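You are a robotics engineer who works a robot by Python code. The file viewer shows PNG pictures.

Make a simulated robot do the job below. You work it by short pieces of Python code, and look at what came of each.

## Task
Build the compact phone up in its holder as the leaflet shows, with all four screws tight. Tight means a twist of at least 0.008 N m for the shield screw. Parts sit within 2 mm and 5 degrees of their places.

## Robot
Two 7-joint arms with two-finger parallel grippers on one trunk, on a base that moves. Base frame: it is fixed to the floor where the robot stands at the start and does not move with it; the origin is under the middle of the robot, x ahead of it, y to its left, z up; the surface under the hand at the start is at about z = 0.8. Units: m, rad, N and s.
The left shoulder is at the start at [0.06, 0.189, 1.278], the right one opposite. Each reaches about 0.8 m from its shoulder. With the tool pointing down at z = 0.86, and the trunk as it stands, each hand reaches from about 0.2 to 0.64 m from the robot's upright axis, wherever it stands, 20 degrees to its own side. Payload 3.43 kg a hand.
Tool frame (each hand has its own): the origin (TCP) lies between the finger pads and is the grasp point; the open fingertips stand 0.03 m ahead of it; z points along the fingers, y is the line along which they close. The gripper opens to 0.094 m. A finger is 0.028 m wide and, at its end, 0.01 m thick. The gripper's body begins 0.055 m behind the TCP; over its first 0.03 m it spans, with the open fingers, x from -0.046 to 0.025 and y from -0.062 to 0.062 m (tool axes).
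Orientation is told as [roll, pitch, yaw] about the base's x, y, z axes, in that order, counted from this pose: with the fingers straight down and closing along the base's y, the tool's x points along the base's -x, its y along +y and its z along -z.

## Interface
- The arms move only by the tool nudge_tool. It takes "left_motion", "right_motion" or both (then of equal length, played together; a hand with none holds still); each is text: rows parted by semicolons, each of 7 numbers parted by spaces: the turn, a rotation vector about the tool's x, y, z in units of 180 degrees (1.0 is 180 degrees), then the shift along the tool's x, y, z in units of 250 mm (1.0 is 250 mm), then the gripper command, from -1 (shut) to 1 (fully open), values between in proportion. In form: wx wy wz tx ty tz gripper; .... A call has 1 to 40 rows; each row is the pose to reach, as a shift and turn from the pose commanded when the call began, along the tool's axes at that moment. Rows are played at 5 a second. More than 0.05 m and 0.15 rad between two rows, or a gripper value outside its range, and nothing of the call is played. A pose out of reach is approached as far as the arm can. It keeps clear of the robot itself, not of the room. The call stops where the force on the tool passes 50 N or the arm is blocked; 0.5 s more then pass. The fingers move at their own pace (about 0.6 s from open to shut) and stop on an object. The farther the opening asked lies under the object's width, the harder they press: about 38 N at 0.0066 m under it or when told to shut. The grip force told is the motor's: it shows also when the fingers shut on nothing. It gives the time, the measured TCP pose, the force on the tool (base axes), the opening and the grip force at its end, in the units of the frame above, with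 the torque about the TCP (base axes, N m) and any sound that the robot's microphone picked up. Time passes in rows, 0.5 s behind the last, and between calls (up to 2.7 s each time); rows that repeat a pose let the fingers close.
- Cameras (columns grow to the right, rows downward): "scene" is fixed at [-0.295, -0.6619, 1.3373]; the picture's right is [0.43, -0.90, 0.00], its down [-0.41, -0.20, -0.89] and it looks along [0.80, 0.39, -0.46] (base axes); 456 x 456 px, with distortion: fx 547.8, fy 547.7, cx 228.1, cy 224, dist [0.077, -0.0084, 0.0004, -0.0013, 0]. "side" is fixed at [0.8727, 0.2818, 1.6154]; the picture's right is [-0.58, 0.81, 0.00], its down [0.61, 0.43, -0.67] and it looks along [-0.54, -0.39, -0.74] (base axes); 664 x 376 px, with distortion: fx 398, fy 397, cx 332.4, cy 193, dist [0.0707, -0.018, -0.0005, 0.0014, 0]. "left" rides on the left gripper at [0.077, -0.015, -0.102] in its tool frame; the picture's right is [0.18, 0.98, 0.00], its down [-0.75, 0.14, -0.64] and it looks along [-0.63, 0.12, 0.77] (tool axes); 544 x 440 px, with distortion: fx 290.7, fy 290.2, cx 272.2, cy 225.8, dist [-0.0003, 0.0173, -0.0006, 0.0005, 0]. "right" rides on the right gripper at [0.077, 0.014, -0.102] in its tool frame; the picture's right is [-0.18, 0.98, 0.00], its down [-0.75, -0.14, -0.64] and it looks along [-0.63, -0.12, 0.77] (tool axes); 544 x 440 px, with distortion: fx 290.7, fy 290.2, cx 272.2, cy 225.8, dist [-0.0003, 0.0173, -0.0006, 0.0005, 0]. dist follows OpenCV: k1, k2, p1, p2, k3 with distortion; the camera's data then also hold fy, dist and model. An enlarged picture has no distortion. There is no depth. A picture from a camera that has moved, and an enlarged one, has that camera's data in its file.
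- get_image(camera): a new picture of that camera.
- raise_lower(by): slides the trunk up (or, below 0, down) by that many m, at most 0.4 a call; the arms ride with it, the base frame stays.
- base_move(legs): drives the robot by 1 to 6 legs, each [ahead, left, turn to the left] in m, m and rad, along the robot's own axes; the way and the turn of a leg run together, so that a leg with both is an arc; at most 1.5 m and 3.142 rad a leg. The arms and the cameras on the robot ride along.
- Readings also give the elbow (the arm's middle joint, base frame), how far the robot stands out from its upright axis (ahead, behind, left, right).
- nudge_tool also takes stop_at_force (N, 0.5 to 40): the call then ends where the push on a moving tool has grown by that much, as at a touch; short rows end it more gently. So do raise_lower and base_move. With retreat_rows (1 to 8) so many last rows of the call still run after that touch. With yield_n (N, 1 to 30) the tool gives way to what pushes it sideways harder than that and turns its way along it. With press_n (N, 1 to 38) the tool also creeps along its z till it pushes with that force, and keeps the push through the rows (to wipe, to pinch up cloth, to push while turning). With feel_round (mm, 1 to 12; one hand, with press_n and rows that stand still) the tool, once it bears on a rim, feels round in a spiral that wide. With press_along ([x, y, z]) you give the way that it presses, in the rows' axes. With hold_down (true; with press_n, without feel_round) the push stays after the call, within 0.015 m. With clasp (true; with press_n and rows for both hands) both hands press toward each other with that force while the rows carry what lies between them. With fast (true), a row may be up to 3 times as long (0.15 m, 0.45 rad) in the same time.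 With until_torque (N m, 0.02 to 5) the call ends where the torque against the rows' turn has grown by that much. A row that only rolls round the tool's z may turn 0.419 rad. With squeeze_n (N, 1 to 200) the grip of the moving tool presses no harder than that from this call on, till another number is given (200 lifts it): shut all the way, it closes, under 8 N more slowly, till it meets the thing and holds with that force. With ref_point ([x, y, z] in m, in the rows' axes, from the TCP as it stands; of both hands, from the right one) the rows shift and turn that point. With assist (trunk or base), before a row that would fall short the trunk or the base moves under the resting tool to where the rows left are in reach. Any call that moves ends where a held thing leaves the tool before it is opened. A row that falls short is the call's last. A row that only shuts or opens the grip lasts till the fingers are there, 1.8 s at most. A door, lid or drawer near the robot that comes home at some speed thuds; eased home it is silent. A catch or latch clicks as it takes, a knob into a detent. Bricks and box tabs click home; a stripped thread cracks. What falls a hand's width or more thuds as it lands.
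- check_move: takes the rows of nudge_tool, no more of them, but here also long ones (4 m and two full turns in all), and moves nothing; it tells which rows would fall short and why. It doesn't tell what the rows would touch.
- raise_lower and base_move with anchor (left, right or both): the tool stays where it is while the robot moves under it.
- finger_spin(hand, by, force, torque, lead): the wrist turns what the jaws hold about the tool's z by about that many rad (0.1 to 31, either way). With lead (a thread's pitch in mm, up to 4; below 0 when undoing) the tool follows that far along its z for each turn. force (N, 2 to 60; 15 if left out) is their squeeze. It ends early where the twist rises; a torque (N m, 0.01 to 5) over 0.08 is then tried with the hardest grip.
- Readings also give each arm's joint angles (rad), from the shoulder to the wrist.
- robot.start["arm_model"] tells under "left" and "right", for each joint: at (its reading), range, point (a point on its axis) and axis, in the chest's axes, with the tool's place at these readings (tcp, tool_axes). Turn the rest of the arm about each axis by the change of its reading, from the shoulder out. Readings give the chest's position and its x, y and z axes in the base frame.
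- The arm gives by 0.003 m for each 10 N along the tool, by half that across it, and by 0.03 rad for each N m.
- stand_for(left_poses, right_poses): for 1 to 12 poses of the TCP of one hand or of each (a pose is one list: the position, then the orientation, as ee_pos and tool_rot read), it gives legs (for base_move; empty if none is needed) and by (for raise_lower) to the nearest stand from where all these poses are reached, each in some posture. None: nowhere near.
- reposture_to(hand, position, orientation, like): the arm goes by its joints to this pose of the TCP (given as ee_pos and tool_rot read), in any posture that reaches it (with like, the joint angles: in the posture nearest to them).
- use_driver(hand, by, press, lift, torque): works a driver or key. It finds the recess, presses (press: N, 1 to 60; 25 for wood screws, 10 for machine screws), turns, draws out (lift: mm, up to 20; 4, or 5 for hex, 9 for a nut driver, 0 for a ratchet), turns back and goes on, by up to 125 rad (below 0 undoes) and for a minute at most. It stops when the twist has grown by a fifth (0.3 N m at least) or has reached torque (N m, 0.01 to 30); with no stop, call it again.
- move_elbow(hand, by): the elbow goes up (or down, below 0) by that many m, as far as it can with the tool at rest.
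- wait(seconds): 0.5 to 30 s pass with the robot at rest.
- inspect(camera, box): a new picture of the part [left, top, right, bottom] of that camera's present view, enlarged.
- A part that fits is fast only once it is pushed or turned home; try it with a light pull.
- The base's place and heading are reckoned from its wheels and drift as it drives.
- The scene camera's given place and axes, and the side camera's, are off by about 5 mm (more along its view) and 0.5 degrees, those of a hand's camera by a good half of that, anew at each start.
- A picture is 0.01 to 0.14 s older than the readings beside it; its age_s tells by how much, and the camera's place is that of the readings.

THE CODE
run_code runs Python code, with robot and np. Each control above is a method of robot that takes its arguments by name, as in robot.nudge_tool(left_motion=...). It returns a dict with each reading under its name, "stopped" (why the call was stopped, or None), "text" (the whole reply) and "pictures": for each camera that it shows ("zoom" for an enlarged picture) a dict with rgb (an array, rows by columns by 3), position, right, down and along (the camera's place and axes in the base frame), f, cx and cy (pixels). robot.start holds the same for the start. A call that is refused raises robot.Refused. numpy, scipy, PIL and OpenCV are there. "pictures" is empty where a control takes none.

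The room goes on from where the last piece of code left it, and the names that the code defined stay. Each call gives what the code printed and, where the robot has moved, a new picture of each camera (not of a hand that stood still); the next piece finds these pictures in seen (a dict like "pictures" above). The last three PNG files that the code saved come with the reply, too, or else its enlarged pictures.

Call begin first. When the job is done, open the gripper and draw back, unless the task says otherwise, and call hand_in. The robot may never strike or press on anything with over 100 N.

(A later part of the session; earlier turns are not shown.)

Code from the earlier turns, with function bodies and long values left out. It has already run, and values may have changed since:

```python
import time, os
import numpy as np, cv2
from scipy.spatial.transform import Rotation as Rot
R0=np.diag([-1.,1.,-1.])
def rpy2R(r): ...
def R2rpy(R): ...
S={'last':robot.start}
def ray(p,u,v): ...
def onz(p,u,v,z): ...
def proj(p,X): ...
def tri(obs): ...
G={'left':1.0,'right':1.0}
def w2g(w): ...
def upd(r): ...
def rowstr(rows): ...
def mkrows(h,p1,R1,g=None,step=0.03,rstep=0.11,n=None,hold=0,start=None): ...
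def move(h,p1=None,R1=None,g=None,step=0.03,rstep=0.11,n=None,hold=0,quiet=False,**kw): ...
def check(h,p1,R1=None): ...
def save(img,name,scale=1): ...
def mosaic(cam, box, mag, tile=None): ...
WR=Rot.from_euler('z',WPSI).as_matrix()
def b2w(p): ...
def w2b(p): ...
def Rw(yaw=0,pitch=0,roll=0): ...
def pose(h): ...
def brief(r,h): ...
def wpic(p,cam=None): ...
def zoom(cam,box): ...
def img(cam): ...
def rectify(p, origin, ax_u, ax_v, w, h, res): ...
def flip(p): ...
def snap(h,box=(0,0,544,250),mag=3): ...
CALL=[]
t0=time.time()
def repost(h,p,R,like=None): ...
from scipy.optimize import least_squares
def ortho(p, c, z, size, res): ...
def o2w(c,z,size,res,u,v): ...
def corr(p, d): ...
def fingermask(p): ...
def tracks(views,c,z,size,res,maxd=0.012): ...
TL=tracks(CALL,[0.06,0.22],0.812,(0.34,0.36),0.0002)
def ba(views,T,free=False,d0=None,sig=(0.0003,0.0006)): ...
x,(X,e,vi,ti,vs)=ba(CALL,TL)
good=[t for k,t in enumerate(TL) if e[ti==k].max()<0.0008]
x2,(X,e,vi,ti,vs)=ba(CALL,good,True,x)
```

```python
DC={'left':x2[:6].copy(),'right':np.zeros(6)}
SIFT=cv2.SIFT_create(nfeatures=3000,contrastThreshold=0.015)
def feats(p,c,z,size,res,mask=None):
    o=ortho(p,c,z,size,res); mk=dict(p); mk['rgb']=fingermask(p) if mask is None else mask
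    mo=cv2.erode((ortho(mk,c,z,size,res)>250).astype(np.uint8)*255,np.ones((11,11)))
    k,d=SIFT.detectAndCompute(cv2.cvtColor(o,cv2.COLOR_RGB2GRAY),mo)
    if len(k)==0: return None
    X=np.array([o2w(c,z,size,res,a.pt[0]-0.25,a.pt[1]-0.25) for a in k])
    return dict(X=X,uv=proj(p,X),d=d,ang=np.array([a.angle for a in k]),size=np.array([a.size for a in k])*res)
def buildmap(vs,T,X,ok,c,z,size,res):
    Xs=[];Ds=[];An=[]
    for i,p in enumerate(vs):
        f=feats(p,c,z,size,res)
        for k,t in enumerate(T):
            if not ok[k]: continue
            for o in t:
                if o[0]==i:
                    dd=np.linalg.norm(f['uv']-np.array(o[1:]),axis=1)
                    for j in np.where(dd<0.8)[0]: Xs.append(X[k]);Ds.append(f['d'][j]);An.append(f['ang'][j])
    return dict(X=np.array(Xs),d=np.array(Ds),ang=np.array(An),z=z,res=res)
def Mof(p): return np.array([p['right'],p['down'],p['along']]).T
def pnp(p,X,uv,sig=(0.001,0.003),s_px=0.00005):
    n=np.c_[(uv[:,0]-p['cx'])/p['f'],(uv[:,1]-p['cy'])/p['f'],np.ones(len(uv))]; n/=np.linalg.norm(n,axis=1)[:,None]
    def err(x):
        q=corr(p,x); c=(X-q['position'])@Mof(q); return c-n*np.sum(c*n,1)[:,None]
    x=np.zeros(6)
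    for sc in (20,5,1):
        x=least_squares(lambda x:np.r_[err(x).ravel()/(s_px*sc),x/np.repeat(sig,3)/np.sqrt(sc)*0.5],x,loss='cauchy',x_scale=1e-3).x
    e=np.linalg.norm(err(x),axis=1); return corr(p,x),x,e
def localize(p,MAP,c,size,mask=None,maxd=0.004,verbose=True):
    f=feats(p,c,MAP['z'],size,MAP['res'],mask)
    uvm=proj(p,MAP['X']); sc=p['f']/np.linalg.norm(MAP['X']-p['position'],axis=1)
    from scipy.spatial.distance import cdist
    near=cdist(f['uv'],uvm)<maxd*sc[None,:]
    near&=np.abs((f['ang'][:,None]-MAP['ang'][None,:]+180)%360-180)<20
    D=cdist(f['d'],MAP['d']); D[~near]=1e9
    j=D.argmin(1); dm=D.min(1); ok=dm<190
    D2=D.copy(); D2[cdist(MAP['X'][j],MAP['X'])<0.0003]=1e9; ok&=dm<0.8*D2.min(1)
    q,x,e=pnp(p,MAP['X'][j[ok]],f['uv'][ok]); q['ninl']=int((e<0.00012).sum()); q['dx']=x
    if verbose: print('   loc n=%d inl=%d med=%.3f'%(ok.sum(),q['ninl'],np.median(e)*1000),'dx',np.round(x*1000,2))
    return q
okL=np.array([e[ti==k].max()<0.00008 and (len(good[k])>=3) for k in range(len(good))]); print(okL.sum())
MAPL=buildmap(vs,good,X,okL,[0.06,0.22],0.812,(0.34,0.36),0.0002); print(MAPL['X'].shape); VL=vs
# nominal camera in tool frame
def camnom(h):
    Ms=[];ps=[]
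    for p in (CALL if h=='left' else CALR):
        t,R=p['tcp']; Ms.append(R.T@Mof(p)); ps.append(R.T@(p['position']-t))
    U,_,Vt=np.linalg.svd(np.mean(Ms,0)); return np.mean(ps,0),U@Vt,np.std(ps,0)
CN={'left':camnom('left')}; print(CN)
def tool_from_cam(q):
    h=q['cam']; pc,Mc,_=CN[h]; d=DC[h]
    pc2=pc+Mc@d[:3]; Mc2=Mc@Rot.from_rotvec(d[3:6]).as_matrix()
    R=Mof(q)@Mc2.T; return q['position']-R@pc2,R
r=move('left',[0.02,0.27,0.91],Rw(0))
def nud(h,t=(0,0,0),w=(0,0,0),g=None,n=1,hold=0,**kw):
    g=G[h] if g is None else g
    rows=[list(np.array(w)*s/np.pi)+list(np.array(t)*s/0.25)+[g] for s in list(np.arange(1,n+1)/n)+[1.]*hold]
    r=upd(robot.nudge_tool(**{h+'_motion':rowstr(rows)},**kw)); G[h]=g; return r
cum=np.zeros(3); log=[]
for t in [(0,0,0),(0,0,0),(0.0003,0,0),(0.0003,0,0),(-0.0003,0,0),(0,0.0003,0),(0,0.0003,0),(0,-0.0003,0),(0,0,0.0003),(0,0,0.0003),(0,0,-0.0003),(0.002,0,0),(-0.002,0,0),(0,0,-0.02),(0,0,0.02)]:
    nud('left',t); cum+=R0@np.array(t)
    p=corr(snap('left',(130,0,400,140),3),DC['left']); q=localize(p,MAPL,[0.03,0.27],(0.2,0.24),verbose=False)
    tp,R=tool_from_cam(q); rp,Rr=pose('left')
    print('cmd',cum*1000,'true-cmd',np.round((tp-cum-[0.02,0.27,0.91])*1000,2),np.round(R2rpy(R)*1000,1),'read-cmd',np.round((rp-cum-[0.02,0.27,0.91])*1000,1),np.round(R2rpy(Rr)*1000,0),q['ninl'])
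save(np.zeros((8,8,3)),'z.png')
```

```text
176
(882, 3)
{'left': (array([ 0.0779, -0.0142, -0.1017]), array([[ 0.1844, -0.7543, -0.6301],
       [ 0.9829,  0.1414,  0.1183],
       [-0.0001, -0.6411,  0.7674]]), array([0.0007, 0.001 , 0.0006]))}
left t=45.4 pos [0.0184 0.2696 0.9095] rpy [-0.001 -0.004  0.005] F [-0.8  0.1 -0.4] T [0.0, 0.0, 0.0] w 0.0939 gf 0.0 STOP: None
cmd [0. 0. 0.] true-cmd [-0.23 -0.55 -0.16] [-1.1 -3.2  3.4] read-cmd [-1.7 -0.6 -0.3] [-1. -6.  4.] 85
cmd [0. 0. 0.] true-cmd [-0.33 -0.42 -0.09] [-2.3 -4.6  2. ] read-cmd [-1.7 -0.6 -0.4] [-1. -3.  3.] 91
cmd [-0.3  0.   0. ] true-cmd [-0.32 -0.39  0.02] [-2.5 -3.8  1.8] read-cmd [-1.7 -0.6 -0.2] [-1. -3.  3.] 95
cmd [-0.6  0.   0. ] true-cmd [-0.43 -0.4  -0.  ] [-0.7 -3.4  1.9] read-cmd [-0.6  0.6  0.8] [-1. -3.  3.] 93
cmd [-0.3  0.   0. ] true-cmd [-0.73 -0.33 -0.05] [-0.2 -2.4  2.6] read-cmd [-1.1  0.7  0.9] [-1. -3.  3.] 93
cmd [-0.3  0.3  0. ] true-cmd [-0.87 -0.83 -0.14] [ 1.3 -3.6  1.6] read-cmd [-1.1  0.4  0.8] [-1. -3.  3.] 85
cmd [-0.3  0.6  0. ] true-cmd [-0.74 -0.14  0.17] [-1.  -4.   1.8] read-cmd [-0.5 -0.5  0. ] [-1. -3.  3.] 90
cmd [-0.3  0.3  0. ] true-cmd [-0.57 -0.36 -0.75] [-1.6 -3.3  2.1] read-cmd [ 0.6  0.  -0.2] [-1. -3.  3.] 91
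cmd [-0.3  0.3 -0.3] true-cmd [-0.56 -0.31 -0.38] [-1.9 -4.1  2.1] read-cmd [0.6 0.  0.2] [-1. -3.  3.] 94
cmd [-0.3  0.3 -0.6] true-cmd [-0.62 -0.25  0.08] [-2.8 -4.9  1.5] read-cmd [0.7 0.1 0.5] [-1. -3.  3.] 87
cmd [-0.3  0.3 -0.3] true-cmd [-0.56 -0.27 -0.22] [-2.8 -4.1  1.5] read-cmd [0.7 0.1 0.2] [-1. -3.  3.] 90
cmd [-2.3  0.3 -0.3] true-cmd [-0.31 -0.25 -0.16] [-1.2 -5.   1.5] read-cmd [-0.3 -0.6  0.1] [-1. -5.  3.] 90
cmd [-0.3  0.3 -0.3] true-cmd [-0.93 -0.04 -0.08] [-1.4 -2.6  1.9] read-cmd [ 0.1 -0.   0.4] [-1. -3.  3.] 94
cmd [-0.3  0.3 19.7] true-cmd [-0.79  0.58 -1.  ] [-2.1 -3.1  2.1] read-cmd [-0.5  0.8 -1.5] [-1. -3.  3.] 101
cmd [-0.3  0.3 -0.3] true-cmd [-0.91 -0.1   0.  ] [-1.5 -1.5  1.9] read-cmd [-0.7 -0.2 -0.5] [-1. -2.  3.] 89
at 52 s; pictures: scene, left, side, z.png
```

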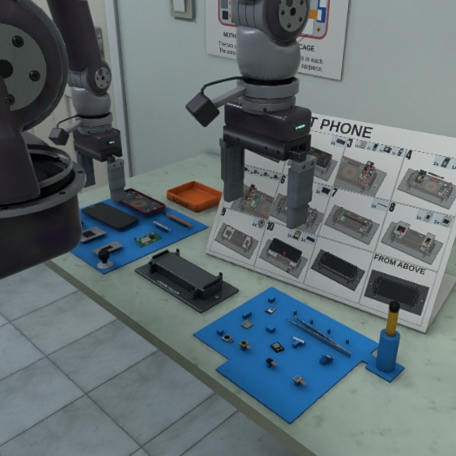

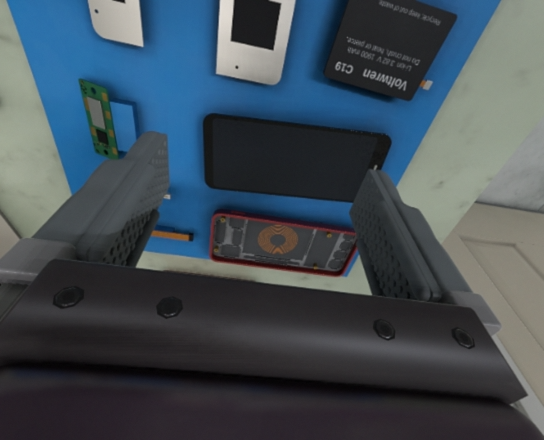

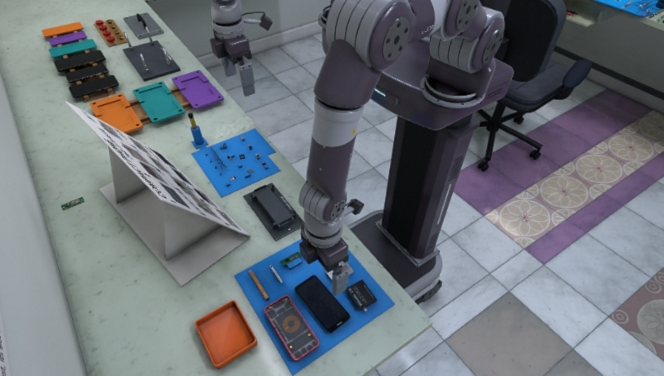

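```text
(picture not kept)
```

```python
CMD={'left':(np.array([0.02,0.27,0.91])+cum+[-0.0005,0,0],Rw(0.003,-0.0033,-0.001)),'right':(np.array([-0.06,-0.23,1.07]),Rw(0))}
HE={}
pc,Mc=np.array([0.077,-0.015,-0.102]),CN['left'][1]
HE['left']=(pc+Mc@DC['left'][:3],Mc@Rot.from_rotvec(DC['left'][3:]).as_matrix())
p=robot.start['pictures']['right']; Mr=rpy2R(robot.start['right_tool_rot']).T@Mof(p); U,_,Vt=np.linalg.svd(Mr)
HE['right']=(np.array([0.077,0.014,-0.102]),U@Vt)
LOG=[]
def rep(r,h,quiet=False):
    p,R=pose(h); c,Rc=CMD[h]
    known=('time','left_','right_','trunk','robot x','stands','chest')
    ex=[l for l in r['text'].split('\n') if (not l.startswith(known) or 'mean' in l) and 'joints allow' not in l]
    if not quiet or r['stopped'] or ex:
        print('%s t=%.0f cmd'%(h[0].upper(),r['time']),np.round(c*1000,2),np.round(R2rpy(Rc),3),'rd-cmd',np.round((p-c)*1000,1),np.round(Rot.from_matrix(R@Rc.T).as_rotvec()*1000),'F',np.round(WR.T@np.array(r[h+'_force']),1),'w=%.1f gf=%.1f'%(r[h+'_gripper_width']*1000,r[h+'_gripper_force']),('STOP: %s'%r['stopped']) if r['stopped'] else '',('| '+' | '.join(ex)) if ex else '')
def path(h,poses,gs=None,quiet=False,**kw):
    p0,Ra=CMD[h]; rows=[]
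    for i,(p,R) in enumerate(poses):
        g=G[h] if gs is None else gs[i]
        rows.append(list(Rot.from_matrix(Ra.T@R).as_rotvec()/np.pi)+list(Ra.T@(np.array(p)-p0)/0.25)+[g])
    assert len(rows)<=40,len(rows)
    r=upd(robot.nudge_tool(**{h+'_motion':'; '.join(' '.join('%.7f'%x for x in q) for q in rows)},**kw))
    G[h]=rows[-1][6]
    CMD[h]=(np.array(poses[-1][0],float),poses[-1][1])
    rep(r,h,quiet)
    if r['stopped'] or 'out of reach' in r['text']:
        CMD[h]=pose(h); print('   CMD reset to reading',np.round(CMD[h][0]*1000,1))
    else: LOG.append((h,CMD[h],pose(h),r['chest position']))
    return r
def line(a,b,step,rstep,n=None,ease=False):
    (p0,Ra),(p1,R1)=a,b; w=Rot.from_matrix(R1@Ra.T).as_rotvec(); p1=np.array(p1,float)
    if n is None: n=max(1,int(np.ceil(max(np.linalg.norm(p1-p0)/step,np.linalg.norm(w)/rstep))))
    ss=list(np.arange(1,n+1)/n)
    if ease: ss=ss[:-1]+[1-0.35/n,1-0.08/n,1.]
    return [(p0+(p1-p0)*s,Rot.from_rotvec(w*s).as_matrix()@Ra) for s in ss]
def go(h,p=None,R=None,w=None,d=None,step=0.03,rstep=0.11,n=None,hold=0,ease=False,quiet=False,**kw):
    p=CMD[h][0] if p is None else np.array(p,float); R=CMD[h][1] if R is None else R
    if d is not None: p=p+np.array(d,float)
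    ps=line(CMD[h],(p,R),step,rstep,n,ease); ps+=[ps[-1]]*hold
    return path(h,ps,None if w is None else [w2g(w)]*len(ps),quiet,**kw)
def check(h,p1,R1=None):
    rows=mkrows(h,p1,R1,None,0.05,0.15,start=CMD[h])
    r=robot.check_move(**{h+'_motion':rowstr(rows)}); return r['text']
def setcam(p,tool,he):
    q=dict(p); t,R=tool; q['position']=t+R@he[0]; q['right'],q['down'],q['along']=(R@he[1]).T; return q
def toolof(q):
    pc,Mc=HE[q['cam']]; R=Mof(q)@Mc.T; return q['position']-R@pc,R
def snap(h,box=(0,0,544,250),mag=3):
    m=mosaic(h,list(box),mag); m['rd']=pose(h); m['cmd']=CMD[h]; m['w']=S['last'][h+'_gripper_width']; m['rawpos']=m['position']; m['rawM']=Mof(m)
    return setcam(m,CMD[h],HE[h])
CL2=[]
for p,R in [([0.02,0.27,0.91],Rw(0)),([0.11,0.27,0.91],Rw(0)),([0.10,0.17,0.91],Rw(0)),([0.0,0.16,0.91],Rw(0)),([-0.03,0.27,0.91],Rw(0.0)),([0.0,0.24,0.91],Rw(1.57)),([0.0,0.24,0.91],Rw(2.8)),([0.03,0.24,0.92],Rw(1.3,0,0.4)),([0.03,0.24,0.92],Rw(0.1,0.3,0)),([0.0,0.24,0.91],Rw(-1.57)),([0.03,0.2,0.92],Rw(-1.4,0,-0.4)),([0.0,0.12,0.92],Rw(-0.8)),([0.0,0.05,0.92],Rw(0))]:
    go('left',p,R,hold=1); CL2.append(snap('left'))
save(np.zeros((8,8,3)),'z.png')
```

```text
L t=52 cmd [ 20. 270. 910.] [-0.  0. -0.] rd-cmd [ 1.   0.  -0.2] [-1. -0.  3.] F [ 0.1  0.8 -0.2] w=93.9 gf=0.0  
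L t=53 cmd [110. 270. 910.] [-0.  0. -0.] rd-cmd [-0.  -0.3  0.5] [-2.  7.  1.] F [-0.7 -0.2  0.8] w=93.9 gf=0.0  
L t=54 cmd [100. 170. 910.] [0. 0. 0.] rd-cmd [-0.3 -0.6 -1.1] [-0.  1.  1.] F [-0.2  0.2  0.8] w=93.9 gf=0.1  
L t=56 cmd [  0. 160. 910.] [0. 0. 0.] rd-cmd [ 1.9 -1.   0.1] [-1.  2.  0.] F [-1.1  1.1  0.2] w=93.9 gf=0.1  
L t=57 cmd [-30. 270. 910.] [0. 0. 0.] rd-cmd [ 1.7 -2.3  0.7] [-2.  1. -1.] F [-0.1  0.7  0.7] w=93.9 gf=0.1  
L t=61 cmd [  0. 240. 910.] [0.   0.   1.57] rd-cmd [2.2 0.6 0.4] [-3.  2. -1.] F [-0.3  0.3 -0.4] w=93.9 gf=0.0  
L t=64 cmd [  0. 240. 910.] [0.  0.  2.8] rd-cmd [ 1.  -0.2  0.1] [-2.  6. -4.] F [ 0.1 -0.1 -0.1] w=93.9 gf=0.1  
L t=67 cmd [ 30. 240. 920.] [0.4 0.  1.3] rd-cmd [-0.1 -0.   0.3] [-6.  2.  1.] F [0.7 0.7 0.4] w=93.9 gf=0.1  
L t=70 cmd [ 30. 240. 920.] [-0.   0.3  0.1] rd-cmd [ 1.1 -0.2  0.9] [-6.  1. -1.] F [-0.4 -0.6  0.1] w=93.9 gf=0.0  
L t=74 cmd [  0. 240. 910.] [ 0.    0.   -1.57] rd-cmd [-0.4  0.1  0.9] [-1.  3. -1.] F [0.9 0.7 0.2] w=93.9 gf=0.0  
L t=75 cmd [ 30. 200. 920.] [-0.4  0.  -1.4] rd-cmd [-0.1 -1.5 -0.5] [ 1.  3. -5.] F [ 0.1 -0.2  0.9] w=93.9 gf=0.1  
L t=77 cmd [  0. 120. 920.] [ 0.   0.  -0.8] rd-cmd [-0.7 -1.   0.6] [ 5.  3. -4.] F [-1.1  0.4  0.4] w=93.9 gf=0.1  
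L t=79 cmd [  0.  50. 920.] [ 0.  0. -0.] rd-cmd [ 0.1 -0.7 -1.5] [ 4.  3. -2.] F [ 0.4 -0.8 -0.2] w=93.9 gf=0.0
at 79 s; pictures: scene, left, side, z.png
```

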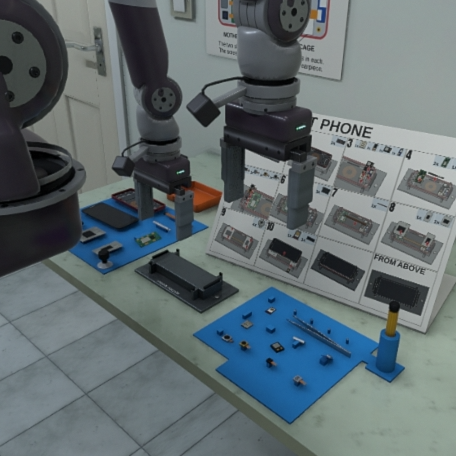

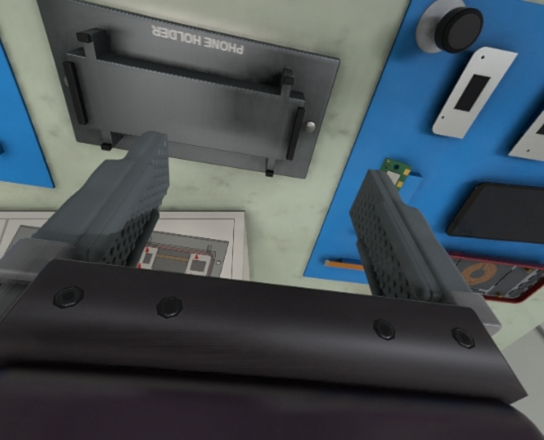

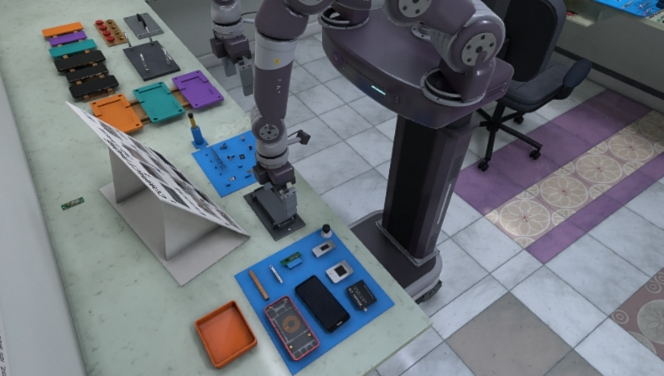

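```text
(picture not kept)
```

```python
go('left',[0.0,0.25,0.97],Rw(0))
CR2=[]
for p,R in [([0.0,-0.23,0.93],Rw(0)),([-0.03,-0.2,0.90],Rw(0)),([0.04,-0.2,0.90],Rw(0)),([0.0,-0.2,0.91],Rw(1.57)),([0.0,-0.2,0.91],Rw(2.7)),([0.0,-0.2,0.92],Rw(1.3,0,0.4)),([0.0,-0.2,0.92],Rw(0.0,0.3,0)),([0.0,-0.2,0.91],Rw(-1.57)),([0.0,-0.2,0.92],Rw(-1.4,0,-0.4)),([0.0,-0.12,0.92],Rw(0.0)),([0.0,-0.03,0.92],Rw(0.8)),([0.0,0.0,0.92],Rw(0)),([0.0,0.06,0.92],Rw(0.0)),([0.0,0.0,0.92],Rw(-0.8))]:
    go('right',p,R,hold=1); CR2.append(snap('right'))
save(flip(CR2[1]),'a.png')
```

```text
L t=81 cmd [  0. 250. 970.] [0. 0. 0.] rd-cmd [0.1 0.3 0.5] [-7.  2. -3.] F [ 0.9 -0.2 -0.5] w=93.9 gf=0.0  
R t=83 cmd [   0. -230.  930.] [0. 0. 0.] rd-cmd [-0.8  0.6  0.3] [-3.  2. -1.] F [ 0.1 -1.   0.4] w=93.9 gf=0.0  
R t=83 cmd [ -30. -200.  900.] [0. 0. 0.] rd-cmd [ 1.6 -0.2 -0.5] [-1.  2. -1.] F [ 0.4 -0.7  0.4] w=93.9 gf=0.0  
R t=84 cmd [  40. -200.  900.] [0. 0. 0.] rd-cmd [ 0.   0.2 -0.1] [-4.  4. -1.] F [0.7 1.  1.2] w=93.9 gf=0.2  
R t=88 cmd [   0. -200.  910.] [0.   0.   1.57] rd-cmd [ 0.2  0.5 -0.4] [-3.  3. -0.] F [-0.3 -0.2  0.4] w=93.9 gf=0.0  
R t=90 cmd [   0. -200.  910.] [0.  0.  2.7] rd-cmd [-0.3  0.9  0. ] [-1.  3.  0.] F [-1.3  0.1  0.4] w=93.9 gf=0.0  
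R t=94 cmd [   0. -200.  920.] [0.4 0.  1.3] rd-cmd [ 0.2  1.6 -0.5] [ 0.  1. -3.] F [ 0.4 -0.2  0.2] w=93.9 gf=0.1  
R t=97 cmd [   0. -200.  920.] [-0.   0.3 -0. ] rd-cmd [ 0.1  1.9 -0.9] [ 3.  1. -3.] F [ 0.1 -0.2 -0.1] w=93.9 gf=0.0  
R t=100 cmd [   0. -200.  910.] [ 0.    0.   -1.57] rd-cmd [-0.7  1.1  0.6] [2. 0. 0.] F [-0.2 -0.4  0.6] w=93.9 gf=0.1  
R t=102 cmd [   0. -200.  920.] [-0.4  0.  -1.4] rd-cmd [ 0.4 -0.  -0.1] [-1.  1.  2.] F [-0.2 -0.9  0.3] w=93.9 gf=0.1  
R t=105 cmd [   0. -120.  920.] [0. 0. 0.] rd-cmd [ 1.3  0.2 -1.4] [-2.  2.  5.] F [0.6 0.  0.2] w=93.9 gf=0.0  
R t=107 cmd [  0. -30. 920.] [-0.   0.   0.8] rd-cmd [ 0.5  1.2 -0.1] [-2.  3.  5.] F [ 0.5 -0.3  0.4] w=93.9 gf=0.0  
R t=110 cmd [  0.   0. 920.] [0. 0. 0.] rd-cmd [ 0.6 -0.6  0.8] [-4. -1. -2.] F [ 0.4  0.7 -0.1] w=93.9 gf=0.1  
R t=111 cmd [  0.  60. 920.] [ 0.  0. -0.] rd-cmd [ 0.2 -1.4  0.3] [-4.  1. -2.] F [ 1.  -0.1 -0.5] w=93.9 gf=0.1  
R t=113 cmd [  0.   0. 920.] [ 0.   0.  -0.8] rd-cmd [ 0.3 -1.2 -0.6] [-5.  2. -4.] F [ 0.5 -0.3 -0.5] w=93.9 gf=0.1
at 113 s; pictures: scene, right, left, side, a.png
```

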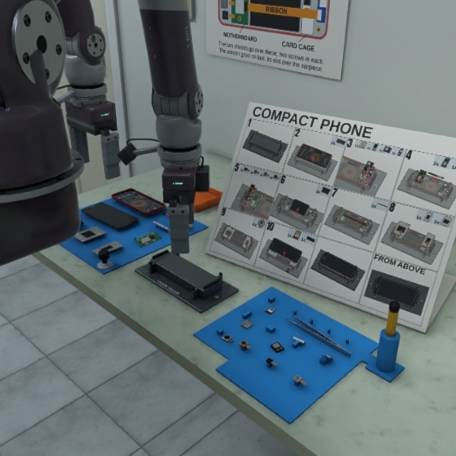

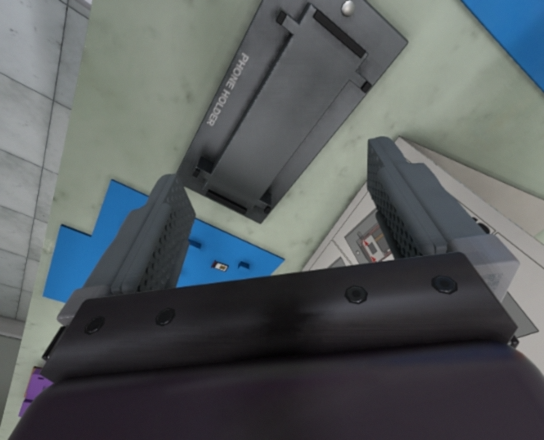

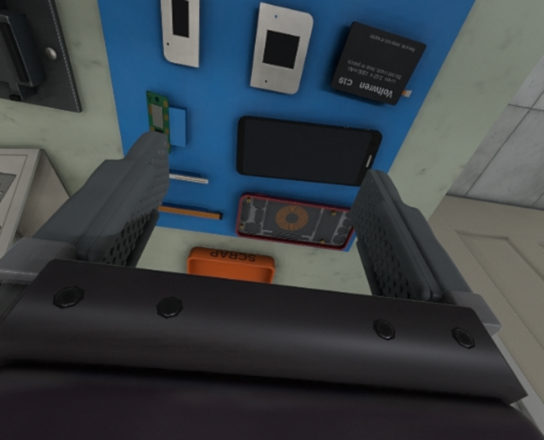

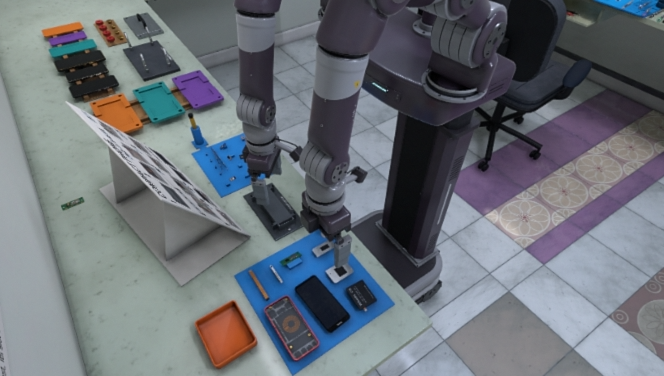

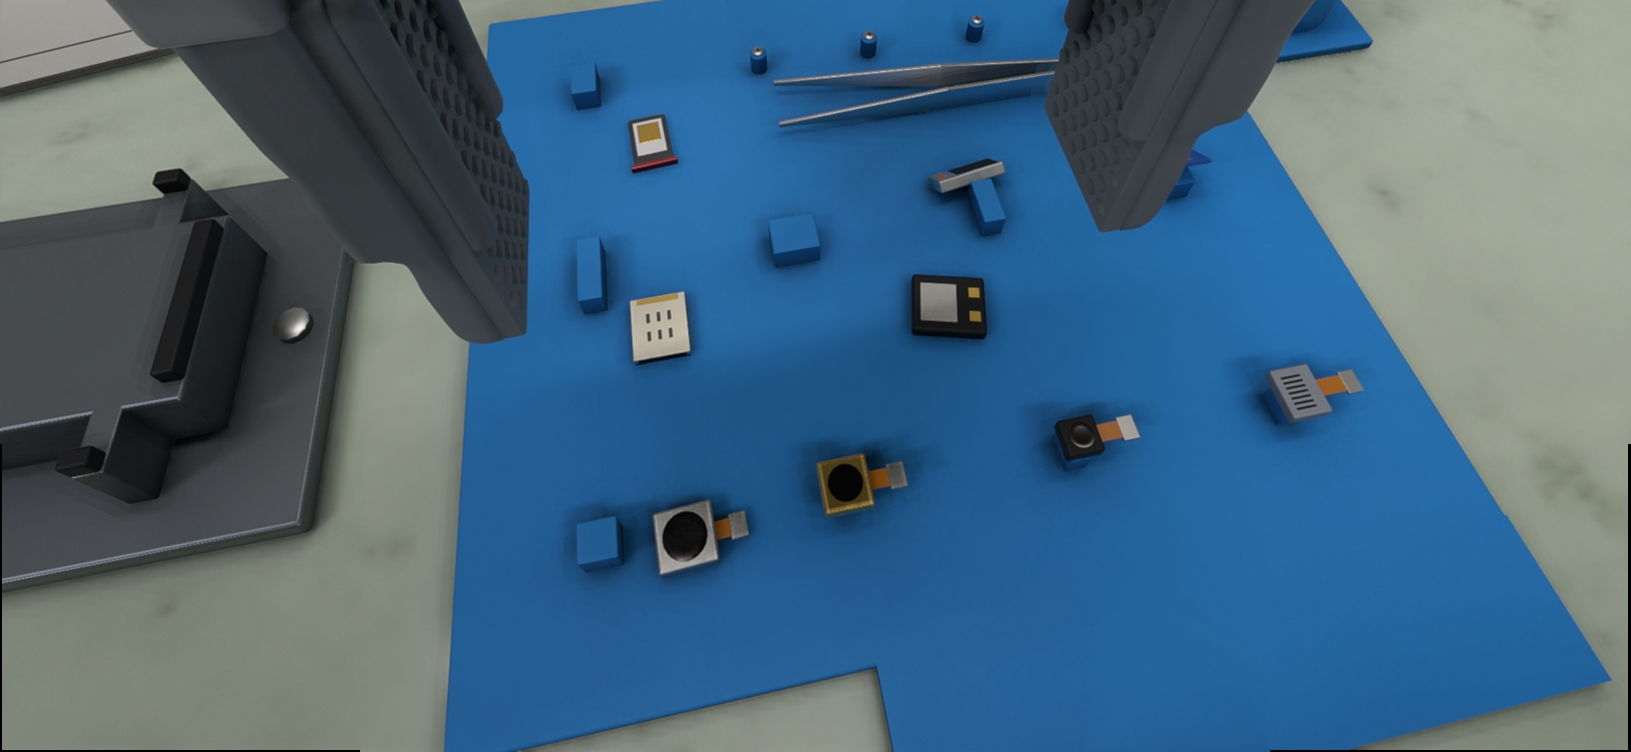

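```python
from scipy.spatial.distance import cdist
SIFT=cv2.SIFT_create(nfeatures=2500,contrastThreshold=0.008,edgeThreshold=8)
def feats(p,c,z,size,res,mask=None):
    o=ortho(p,c,z,size,res); mk=dict(p); mk['rgb']=fingermask(p) if mask is None else mask
    mo=cv2.erode((ortho(mk,c,z,size,res)>250).astype(np.uint8)*255,np.ones((13,13)))
    g=cv2.cvtColor(o,cv2.COLOR_RGB2GRAY)
    k,d=SIFT.detectAndCompute(g,mo)
    if len(k)==0: return None
    X=np.array([o2w(c,z,size,res,a.pt[0]-0.25,a.pt[1]-0.25) for a in k])
    return dict(X=X,uv=proj(p,X),d=d,ang=np.array([a.angle for a in k]),size=np.array([a.size for a in k])*res)
def mktracks(F,maxd=0.014,maxsize=0.004):
    par={}
    def fd(a):
        while par.setdefault(a,a)!=a: a=par[a]
        return a
    for i in range(len(F)):
        for j in range(i+1,len(F)):
            if F[i] is None or F[j] is None: continue
            near=cdist(F[i]['X'],F[j]['X'])<maxd
            if near.sum()<10: continue
            near&=np.abs((F[i]['ang'][:,None]-F[j]['ang'][None,:]+180)%360-180)<15
            a=F[i]['d'];b=F[j]['d']; D=np.sqrt(np.maximum((a*a).sum(1)[:,None]+(b*b).sum(1)[None]-2*a@b.T,0)); D[~near]=1e4
            jj=D.argmin(1); dm=D.min(1); d2=np.partition(D,1,axis=1)[:,1]
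            for qi in np.where((dm<160)&(dm<0.7*d2)&(F[i]['size']<maxsize))[0]:
                if D[:,jj[qi]].argmin()==qi: par[fd((i,qi))]=fd((j,jj[qi]))
    gs={}
    for a in list(par): gs.setdefault(fd(a),[]).append(a)
    return [g for g in gs.values() if len(set(i for i,_ in g))==len(g) and len(g)>=2]
V=CL2+CR2
t0=time.time()
FV=[feats(p,p['cmd'][0][:2],0.808,(0.3,0.36),0.0002) for p in V]
TT=mktracks(FV); print(len(TT),np.bincount([len(t) for t in TT]),np.bincount([o[0] for t in TT for o in t]),time.time()-t0)
def obsarr(V,F,T):
    vi=np.array([o[0] for t in T for o in t]); ti=np.array([k for k,t in enumerate(T) for o in t])
    uv=np.array([F[i]['uv'][k] for t in T for i,k in t]); K=np.array([[v['cx'],v['cy'],v['f']] for v in V])[vi]
    n=np.c_[(uv-K[:,:2])/K[:,2:],np.ones(len(uv))]; n/=np.linalg.norm(n,axis=1)[:,None]
    return vi,ti,n
import scipy.sparse as sp
def triall(O,M,vi,ti,n,nT):
    D=np.einsum('nij,nj->ni',M[vi],n); Pm=np.eye(3)-D[:,:,None]*D[:,None,:]; Oo=O[vi]
    Sm=sp.csr_matrix((np.ones(len(ti)),(ti,np.arange(len(ti)))),shape=(nT,len(ti)))
    A=(Sm@Pm.reshape(-1,9)).reshape(-1,3,3); b=Sm@np.einsum('nij,nj->ni',Pm,Oo)
    A[:,2,2]+=1e-6; b[:,2]+=1e-6*0.808
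    X=np.linalg.solve(A,b[...,None])[...,0]
    e=np.einsum('nij,nj->ni',Pm,X[ti]-Oo); return X,e*(0.2/np.linalg.norm(X[ti]-Oo,axis=1))[:,None]
def rv(R): return Rot.from_matrix(R).as_rotvec()
def ba2(V,F,T,x0=None,sc=0.0001,nfev=12):
    vi,ti,n=obsarr(V,F,T); hs=np.array([0 if v['cam']=='left' else 1 for v in V])
    tc=np.array([v['cmd'][0] for v in V]); Rc=np.array([v['cmd'][1] for v in V]); tr=np.array([v['rd'][0] for v in V]); Rr=np.array([v['rd'][1] for v in V])
    def parts(x):
        he=[(HE[h][0]+x[6*k:6*k+3],Rot.from_rotvec(x[6*k+3:6*k+6]).as_matrix()@HE[h][1]) for k,h in enumerate(('left','right'))]
        d=x[24:].reshape(-1,6); t=tc+d[:,:3]; R=Rot.from_rotvec(d[:,3:]).as_matrix()@Rc
        pc=np.array([he[k][0] for k in hs]); Mc=np.array([he[k][1] for k in hs])
        return he,d,t,R,t+np.einsum('nij,nj->ni',R,pc),R@Mc
    def res(x):
        he,d,t,R,O,M=parts(x); X,e=triall(O,M,vi,ti,n,len(T))
        en=np.linalg.norm(e,axis=1)/sc; e=e/sc*(np.sqrt(np.log1p(en**2))/np.maximum(en,1e-9))[:,None]
        off=x[12:24].reshape(2,6)[hs]
        return np.r_[e.ravel(),((d-off)/np.repeat([0.0005,0.0025],3)).ravel(),((t-tr)/0.0007).ravel(),(rv(R@Rr.transpose(0,2,1))/0.0013).ravel(),x[:24]/0.02]
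    if x0 is None: x0=np.zeros(24+6*len(V))
    s=least_squares(res,x0,x_scale=1e-3,max_nfev=nfev,diff_step=None,method='trf')
    he,d,t,R,O,M=parts(s.x); X,e=triall(O,M,vi,ti,n,len(T))
    return dict(x=s.x,he=he,d=d,t=t,R=R,O=O,M=M,X=X,e=np.linalg.norm(e,axis=1),vi=vi,ti=ti,J=s.jac)
T3=[t for t in TT if len(t)>=3]
B=ba2(V,FV,T3,sc=0.0005); print(np.median(B['e'])*1000,time.time()-t0)
B=ba2(V,FV,T3,B['x'],sc=0.00006); print(np.median(B['e'])*1000,time.time()-t0)
print(B['x'][:24].reshape(4,6)*1000); print(np.c_[B['d']*1000,[np.sum((B['vi']==i)&(B['e']<0.0001)) for i in range(len(V))]].round(2))
print(np.sqrt(np.diag(np.linalg.inv(B['J'].T@B['J'])))[:12]*1000)
```

```text
2250 [   0    0 1345  435  204  108   94   49    5    8    2] [431 148 132 383 480 370 213 296 512 148 163 195 222 219 156 198 198 132 188 236 180 160 250 185 239 197 159] 92.60540533065796
0.03732904190746726 98.49041485786438
0.027142279063513953 106.01825857162476
[[ 0.5373  0.3565 -0.5406 -0.0512 -2.4893 -1.3612]
 [ 0.2645 -0.3402 -0.8151 -4.1873  6.6218  3.1234]
 [ 0.4731 -0.5846  0.0844 -0.8086  2.7568 -1.0839]
 [ 0.3645  0.3874 -0.1784 -1.8121  1.6141 -0.3575]]
[[  0.61   0.41  -0.08  -1.93   0.56   1.9  264.  ]
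 [  0.67  -0.1   -0.01  -1.41   6.05  -0.04  18.  ]
 [ -0.07  -0.83  -0.03   0.63   1.61   0.49  10.  ]
 [  0.9   -0.9    0.32  -1.89   1.47   0.52 201.  ]
 [  1.24  -1.65   0.62  -1.93   0.76  -0.32 297.  ]
 [  0.52  -0.52   0.19  -2.61   2.42   0.2  179.  ]
 [  0.72  -0.49  -0.58  -1.03   5.58  -4.17 100.  ]
 [  0.4    0.2   -0.02  -4.48   2.09  -1.24 159.  ]
 [  0.67  -0.55  -0.22  -4.29   2.49  -0.46 309.  ]
 [  0.31  -0.15   0.23  -1.     3.28  -2.27  29.  ]
 [  0.34  -0.95  -0.06   1.93   3.28  -4.07  28.  ]
 [ -0.11  -0.74   0.68   4.64   2.62  -3.98  51.  ]
 [ -0.07  -1.32   0.05   2.84   3.66  -0.68 106.  ]
 [  0.16   0.43   0.16  -2.27   0.95  -0.86  79.  ]
 [  1.22   0.     0.09  -1.31   1.11  -1.61  52.  ]
 [  0.41   0.72  -0.46  -2.11   3.58  -0.74  58.  ]
 [  0.28   0.29  -0.46  -3.36   2.64   0.45  60.  ]
 [  0.06   0.62  -0.12   0.04   2.4    1.42  51.  ]
 [  0.14   0.46  -0.2   -1.09   0.7   -3.6   59.  ]
 [ -0.15   0.7   -0.44   2.87   1.71  -3.33  89.  ]
 [ -0.27   0.84  -0.57   0.84   0.5    0.31  37.  ]
 [  0.66   0.89   0.12  -1.62   0.8    0.45  48.  ]
 [  0.92   0.4   -0.19  -3.23   2.45   5.54 138.  ]
 [  0.29   1.2    0.07  -2.1    3.38   3.86 102.  ]
 [  0.58   0.01   0.    -3.42   0.    -1.4  124.  ]
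 [  0.16  -0.8   -0.78  -4.84   1.34  -1.31 109.  ]
 [  0.64  -0.33   0.29  -3.8    1.05  -4.2   80.  ]]
[0.1546 0.154  0.5622 0.4452 0.4553 0.723  0.1645 0.1598 0.5571 0.4503 0.4867 0.6985]
at 113 s; pictures: none, as the robot has not moved
```

```python
HE['left'],HE['right']=B['he']; print(HE)
for i,v in enumerate(V):
    v['position']=B['O'][i]; v['right'],v['down'],v['along']=B['M'][i].T
def mapfrom(V,F,T,emax=0.00009,minang=0.12,minn=2):
    vi,ti,n=obsarr(V,F,T); O=np.array([v['position'] for v in V]); M=np.array([Mof(v) for v in V])
    X,e=triall(O,M,vi,ti,n,len(T)); e=np.linalg.norm(e,axis=1)
    Xs=[];Ds=[];An=[];k0=0
    for k,t in enumerate(T):
        ee=e[k0:k0+len(t)]; k0+=len(t)
        D=X[k]-O[[i for i,_ in t]]; D/=np.linalg.norm(D,axis=1)[:,None]
        if len(t)>=minn and ee.max()<(emax if len(t)>2 else emax/3) and np.arccos(np.clip((D@D.T).min(),-1,1))>minang and 0.795<X[k,2]<0.86:
            for i,j in t: Xs.append(X[k]);Ds.append(F[i]['d'][j]);An.append(F[i]['ang'][j])
    return dict(X=np.array(Xs),d=np.array(Ds),ang=np.array(An))
MAP=mapfrom(V,FV,TT); print(MAP['X'].shape)
hist=np.histogram(MAP['X'][:,2],np.arange(0.795,0.835,0.0005)); print([(round(a*1000,1),b) for a,b in zip(hist[1],hist[0]) if b>25])
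for h,k in (('left',2),('right',3)):
    o=B['x'][6*k:6*k+6]; CMD[h]=(CMD[h][0]+o[:3],Rot.from_rotvec(o[3:]).as_matrix()@CMD[h][1])
def footprint(p,z):
    h,w=p['rgb'].shape[:2]; c=np.array([onz(p,u,v,z) for u in (0,w) for v in (0,h)])[:,:2]
    t=toolof(p)[0][:2]; c=np.clip(c,t-0.17,t+0.17); lo,hi=c.min(0),c.max(0); return (lo+hi)/2,tuple(hi-lo)
def localize(p,M=None,mask=None,maxd=0.003,z=0.808,verbose=True,res=0.0002):
    M=MAP if M is None else M
    c,size=footprint(p,z); f=feats(p,c,z,size,res,mask); p['F']=f
    sel=np.where((np.abs(M['X'][:,0]-c[0])<size[0]/2+0.02)&(np.abs(M['X'][:,1]-c[1])<size[1]/2+0.02))[0]
    Xm=M['X'][sel]; uvm=proj(p,Xm); sc=p['f']/np.linalg.norm(Xm-p['position'],axis=1)
    near=cdist(f['uv'],uvm)<maxd*sc[None,:]
    near&=np.abs((f['ang'][:,None]-M['ang'][sel][None,:]+180)%360-180)<20
    a=f['d'];b=M['d'][sel]; D=np.sqrt(np.maximum((a*a).sum(1)[:,None]+(b*b).sum(1)[None]-2*a@b.T,0)); D[~near]=1e9
    j=D.argmin(1); dm=D.min(1); ok=dm<190
    D2=D.copy(); D2[cdist(Xm[j],Xm)<0.0003]=1e9; ok&=dm<0.8*D2.min(1)
    if ok.sum()<4:
        print('   loc FAILED',ok.sum()); p['ninl']=0; return p
    q,x,e=pnp(p,Xm[j[ok]],f['uv'][ok]); q['ninl']=int((e<0.00012).sum()); q['inl']=Xm[j[ok]][e<0.00012]
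    t,R=toolof(q); q['tool']=(t,R)
    if verbose: print('   loc n=%d inl=%d med=%.3f'%(ok.sum(),q['ninl'],np.median(e)*1000),'tool',np.round(t*1000,2),np.round(R2rpy(R),4),'-cmd',np.round((t-p['cmd'][0])*1000,2),np.round(rv(R@p['cmd'][1].T)*1000,1))
    return q
def top(p,c,z,size,res,tick=5,gain=1.0,polys=(),pts=()):
    sx,sy=(size,size) if np.isscalar(size) else size
    o=np.clip(ortho(p,c,z,size,res).astype(np.float32)*gain,0,255).astype(np.uint8)
    def uv(X):
        X=np.array(X,float)
        if len(X)==3 and abs(X[2]-z)>1e-7: X=p['position']+(X-p['position'])*(z-p['position'][2])/(X[2]-p['position'][2])
        return np.array([(c[1]+sy/2-X[1])/res,(c[0]+sx/2-X[0])/res])
    H,W=o.shape[:2]
    for x in np.arange(np.ceil((c[0]-sx/2)*1000),(c[0]+sx/2)*1000):
        v=int(round(uv([x/1000,0])[1])); big=x%tick==0
        if big or res<0.00013: cv2.line(o,(0,v),(12 if big else 5,v),(255,255,0),1)
        if big: cv2.putText(o,'%d'%x,(14,v+4),0,0.4,(255,255,0),1,cv2.LINE_AA)
    for y in np.arange(np.ceil((c[1]-sy/2)*1000),(c[1]+sy/2)*1000):
        u=int(round(uv([0,y/1000])[0])); big=y%tick==0
        if big or res<0.00013: cv2.line(o,(u,H-1),(u,H-(12 if big else 5)),(255,255,0),1)
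        if big: cv2.putText(o,'%d'%y,(u-12,H-15),0,0.4,(255,255,0),1,cv2.LINE_AA)
    for k,pl in enumerate(polys):
        cv2.polylines(o,[np.round(np.array([uv(X) for X in pl])*16).astype(np.int32)],True,[(0,255,0),(255,0,255),(0,255,255),(255,128,0)][k%4],1,cv2.LINE_AA,4)
    for X in pts:
        u,v=np.round(uv(X)*16).astype(int); cv2.line(o,(u-80,v),(u+80,v),(0,255,0),1,cv2.LINE_AA,4); cv2.line(o,(u,v-80),(u,v+80),(0,255,0),1,cv2.LINE_AA,4)
    return o
go('right',[0.0,-0.2,0.97],Rw(0),quiet=True)
go('left',[0.185,0.285,0.90],Rw(0),hold=1)
H1=localize(snap('left',(60,0,480,150),5))
save(top(H1,[0.155,0.29],0.8125,(0.075,0.145),0.0001,gain=1.5),'a.png')
```

```text
{'left': (array([ 0.0741, -0.0112, -0.0963]), array([[ 0.1827, -0.7503, -0.6354],
       [ 0.9832,  0.1391,  0.1184],
       [-0.0005, -0.6463,  0.7631]])), 'right': (array([ 0.0773,  0.0137, -0.1028]), array([[-0.1875, -0.7565, -0.6266],
       [ 0.9823, -0.1464, -0.1172],
       [-0.0031, -0.6374,  0.7705]]))}
(3389, 3)
[(np.float64(800.0), np.int64(86)), (np.float64(804.0), np.int64(35)), (np.float64(805.0), np.int64(62)), (np.float64(805.5), np.int64(115)), (np.float64(806.0), np.int64(641)), (np.float64(807.0), np.int64(28)), (np.float64(811.0), np.int64(37)), (np.float64(811.5), np.int64(137)), (np.float64(812.0), np.int64(90)), (np.float64(812.5), np.int64(33)), (np.float64(813.0), np.int64(62)), (np.float64(813.5), np.int64(54)), (np.float64(814.5), np.int64(26)), (np.float64(815.0), np.int64(1646)), (np.float64(815.5), np.int64(87))]
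L t=118 cmd [185. 285. 900.] [0. 0. 0.] rd-cmd [-0.8 -1.1 -0.8] [-5.  3. -5.] F [-0.5  0.9  0.7] w=93.9 gf=0.2  
   loc n=7 inl=3 med=0.124 tool [184.02 283.79 900.56] [ 0.0004  0.0006 -0.0033] -cmd [-0.98 -1.21  0.56] [ 0.4  0.6 -3.3]
at 118 s; pictures: scene, right, left, side, a.png
```

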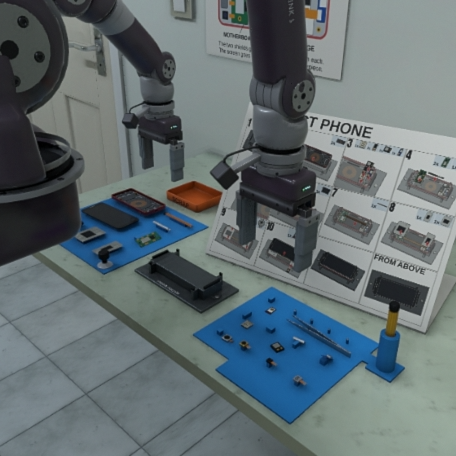

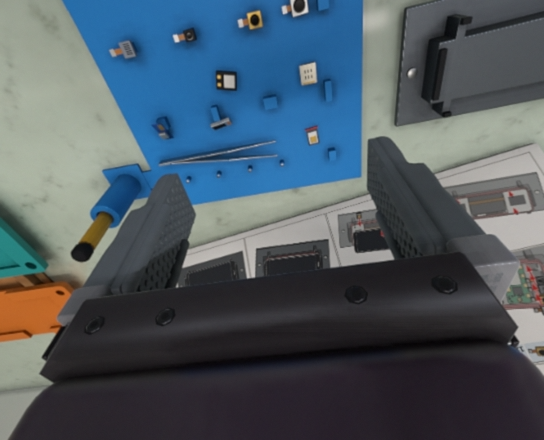

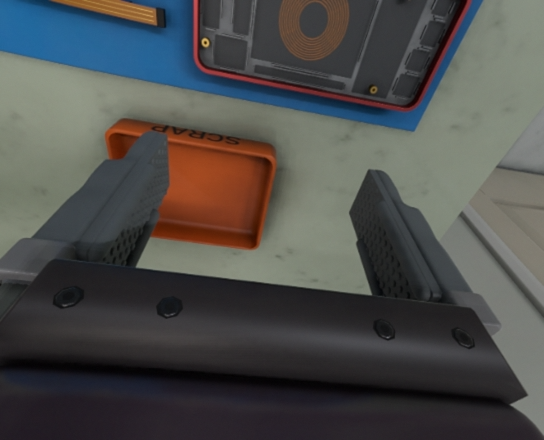

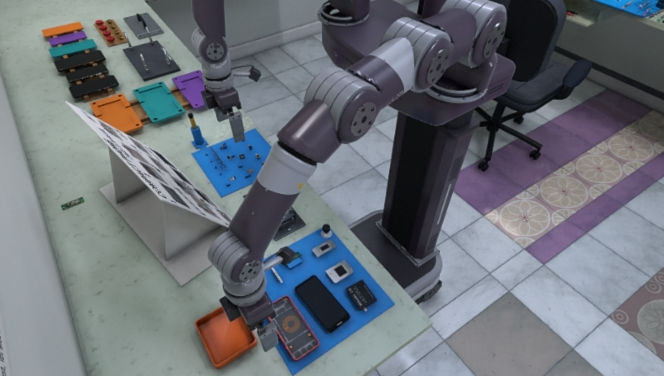

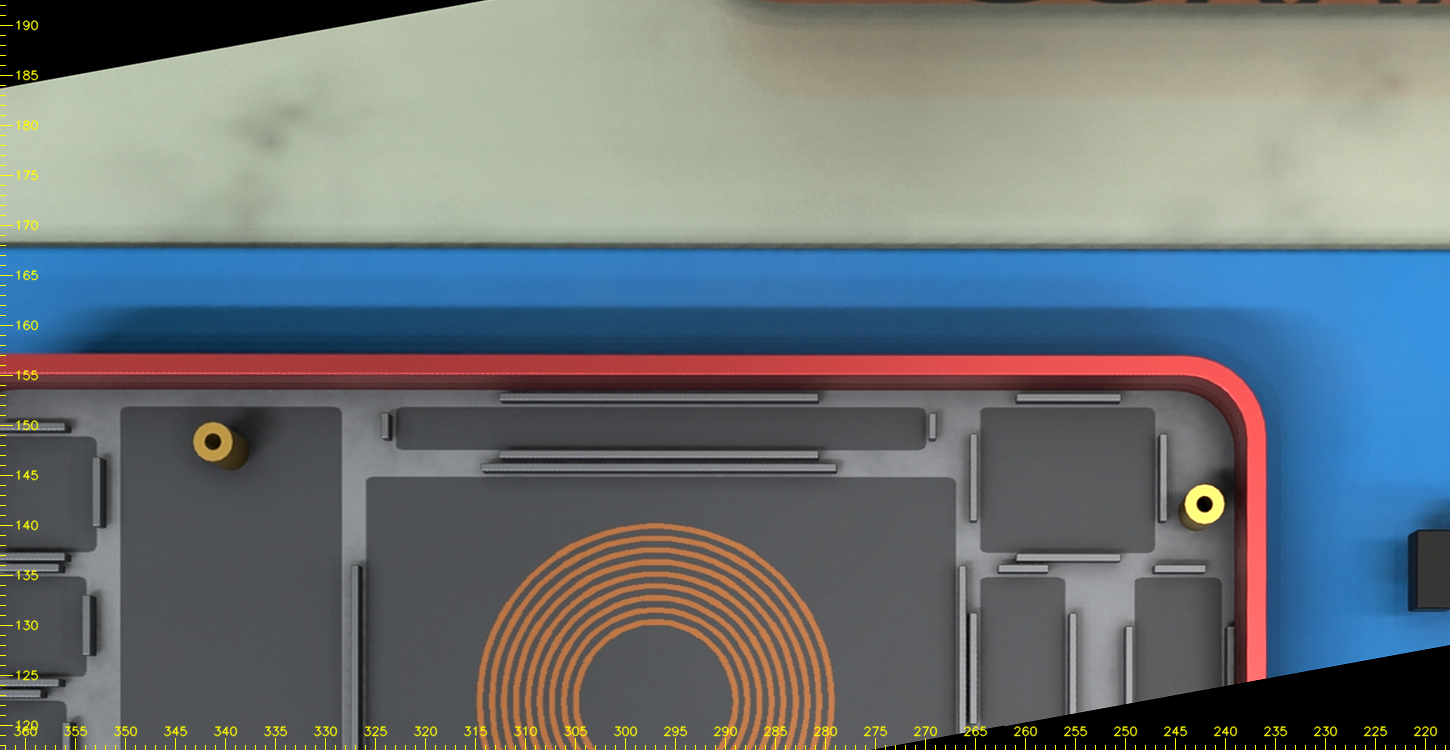

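```python
HV=[H1]
for p,R in [([0.135,0.305,0.90],Rw(0)),([0.125,0.33,0.885],Rw(1.57)),([0.125,0.27,0.885],Rw(-1.57)),([0.10,0.302,0.885],Rw(0))]:
    go('left',p,R,hold=1,quiet=True); HV.append(localize(snap('left',(60,0,480,200),5),z=0.812))
def refine(views,fixed=(),z=0.808,M=None,res=0.0002,maxd=0.008,sig=(0.0007,0.002)):
    # joint adjustment of free views with fixed views; returns tracks
    Vv=list(views)+list(fixed); F=[]
    for v in Vv:
        if v.get('F') is None:
            c,s=footprint(v,z); v['F']=feats(v,c,z,s,res)
        F.append(v['F'])
    T=mktracks(F,maxd); vi,ti,n=obsarr(Vv,F,T); nf=len(views)
    def cams(x):
        vs=[corr(v,x[6*i:6*i+6]) if i<nf else v for i,v in enumerate(Vv)]
        return vs,np.array([v['position'] for v in vs]),np.array([Mof(v) for v in vs])
    x=np.zeros(6*nf)
    for sc in (0.0004,0.00005):
        def resf(x):
            vs,O,Mm=cams(x); X,e=triall(O,Mm,vi,ti,n,len(T)); en=np.linalg.norm(e,axis=1)/sc
            return np.r_[(e/sc*(np.sqrt(np.log1p(en**2))/np.maximum(en,1e-9))[:,None]).ravel(),(x.reshape(-1,6)/np.repeat(sig,3)).ravel()]
        x=least_squares(resf,x,x_scale=1e-3,max_nfev=15).x
    vs,O,Mm=cams(x); X,e=triall(O,Mm,vi,ti,n,len(T)); e=np.linalg.norm(e,axis=1)
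    for i in range(nf):
        for k in ('position','right','down','along'): views[i][k]=vs[i][k]
        views[i]['tool']=toolof(views[i])
    print('refine tracks',len(T),'med %.3f'%(np.median(e)*1000),[int(np.sum((vi==i)&(e<0.0001))) for i in range(len(Vv))]); print(np.round(x.reshape(-1,6)*1000,2))
    return Vv,F,T
for v,f in zip(V,FV): v['F']=f
Vv,F,T=refine(HV,[V[i] for i in (0,1,4,5,6,8,9)],z=0.812)
save(top(HV[1],[0.125,0.302],0.812,(0.075,0.145),0.0001,gain=1.5),'a.png')
save(flip(HV[4])[150:,300:1800],'b.png')
```

```text
loc n=18 inl=11 med=0.070 tool [133.62 302.52 900.01] [ 0.0063 -0.0044 -0.003 ] -cmd [-1.38 -2.48  0.01] [ 6.3 -4.4 -3. ]
   loc n=7 inl=6 med=0.006 tool [124.79 329.71 885.18] [-0.0026  0.      1.5717] -cmd [-0.21 -0.29  0.18] [-0.  -2.6  1.7]
   loc n=14 inl=7 med=0.116 tool [124.32 269.66 885.54] [-0.0032 -0.0006 -1.5738] -cmd [-0.68 -0.34  0.54] [-0.6  3.2 -3.8]
   loc n=22 inl=14 med=0.078 tool [ 99.81 301.46 885.36] [-0.002   0.0005  0.0016] -cmd [-0.19 -0.54  0.36] [-2.   0.5  1.6]
refine tracks 960 med 0.020 [61, 85, 45, 26, 71, 345, 99, 431, 204, 135, 449, 80]
[[ 0.13 -0.07  0.24  0.64 -0.43 -0.12]
 [ 0.5   0.58  0.48  3.92 -2.02 -2.09]
 [ 0.3  -0.2   0.17 -1.66 -0.51 -1.34]
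 [ 0.05  0.    1.05  0.84  0.93 -4.2 ]
 [-0.07 -0.15 -0.06 -1.02  0.17  0.2 ]]
at 132 s; pictures: scene, left, side, a.png, b.png
```

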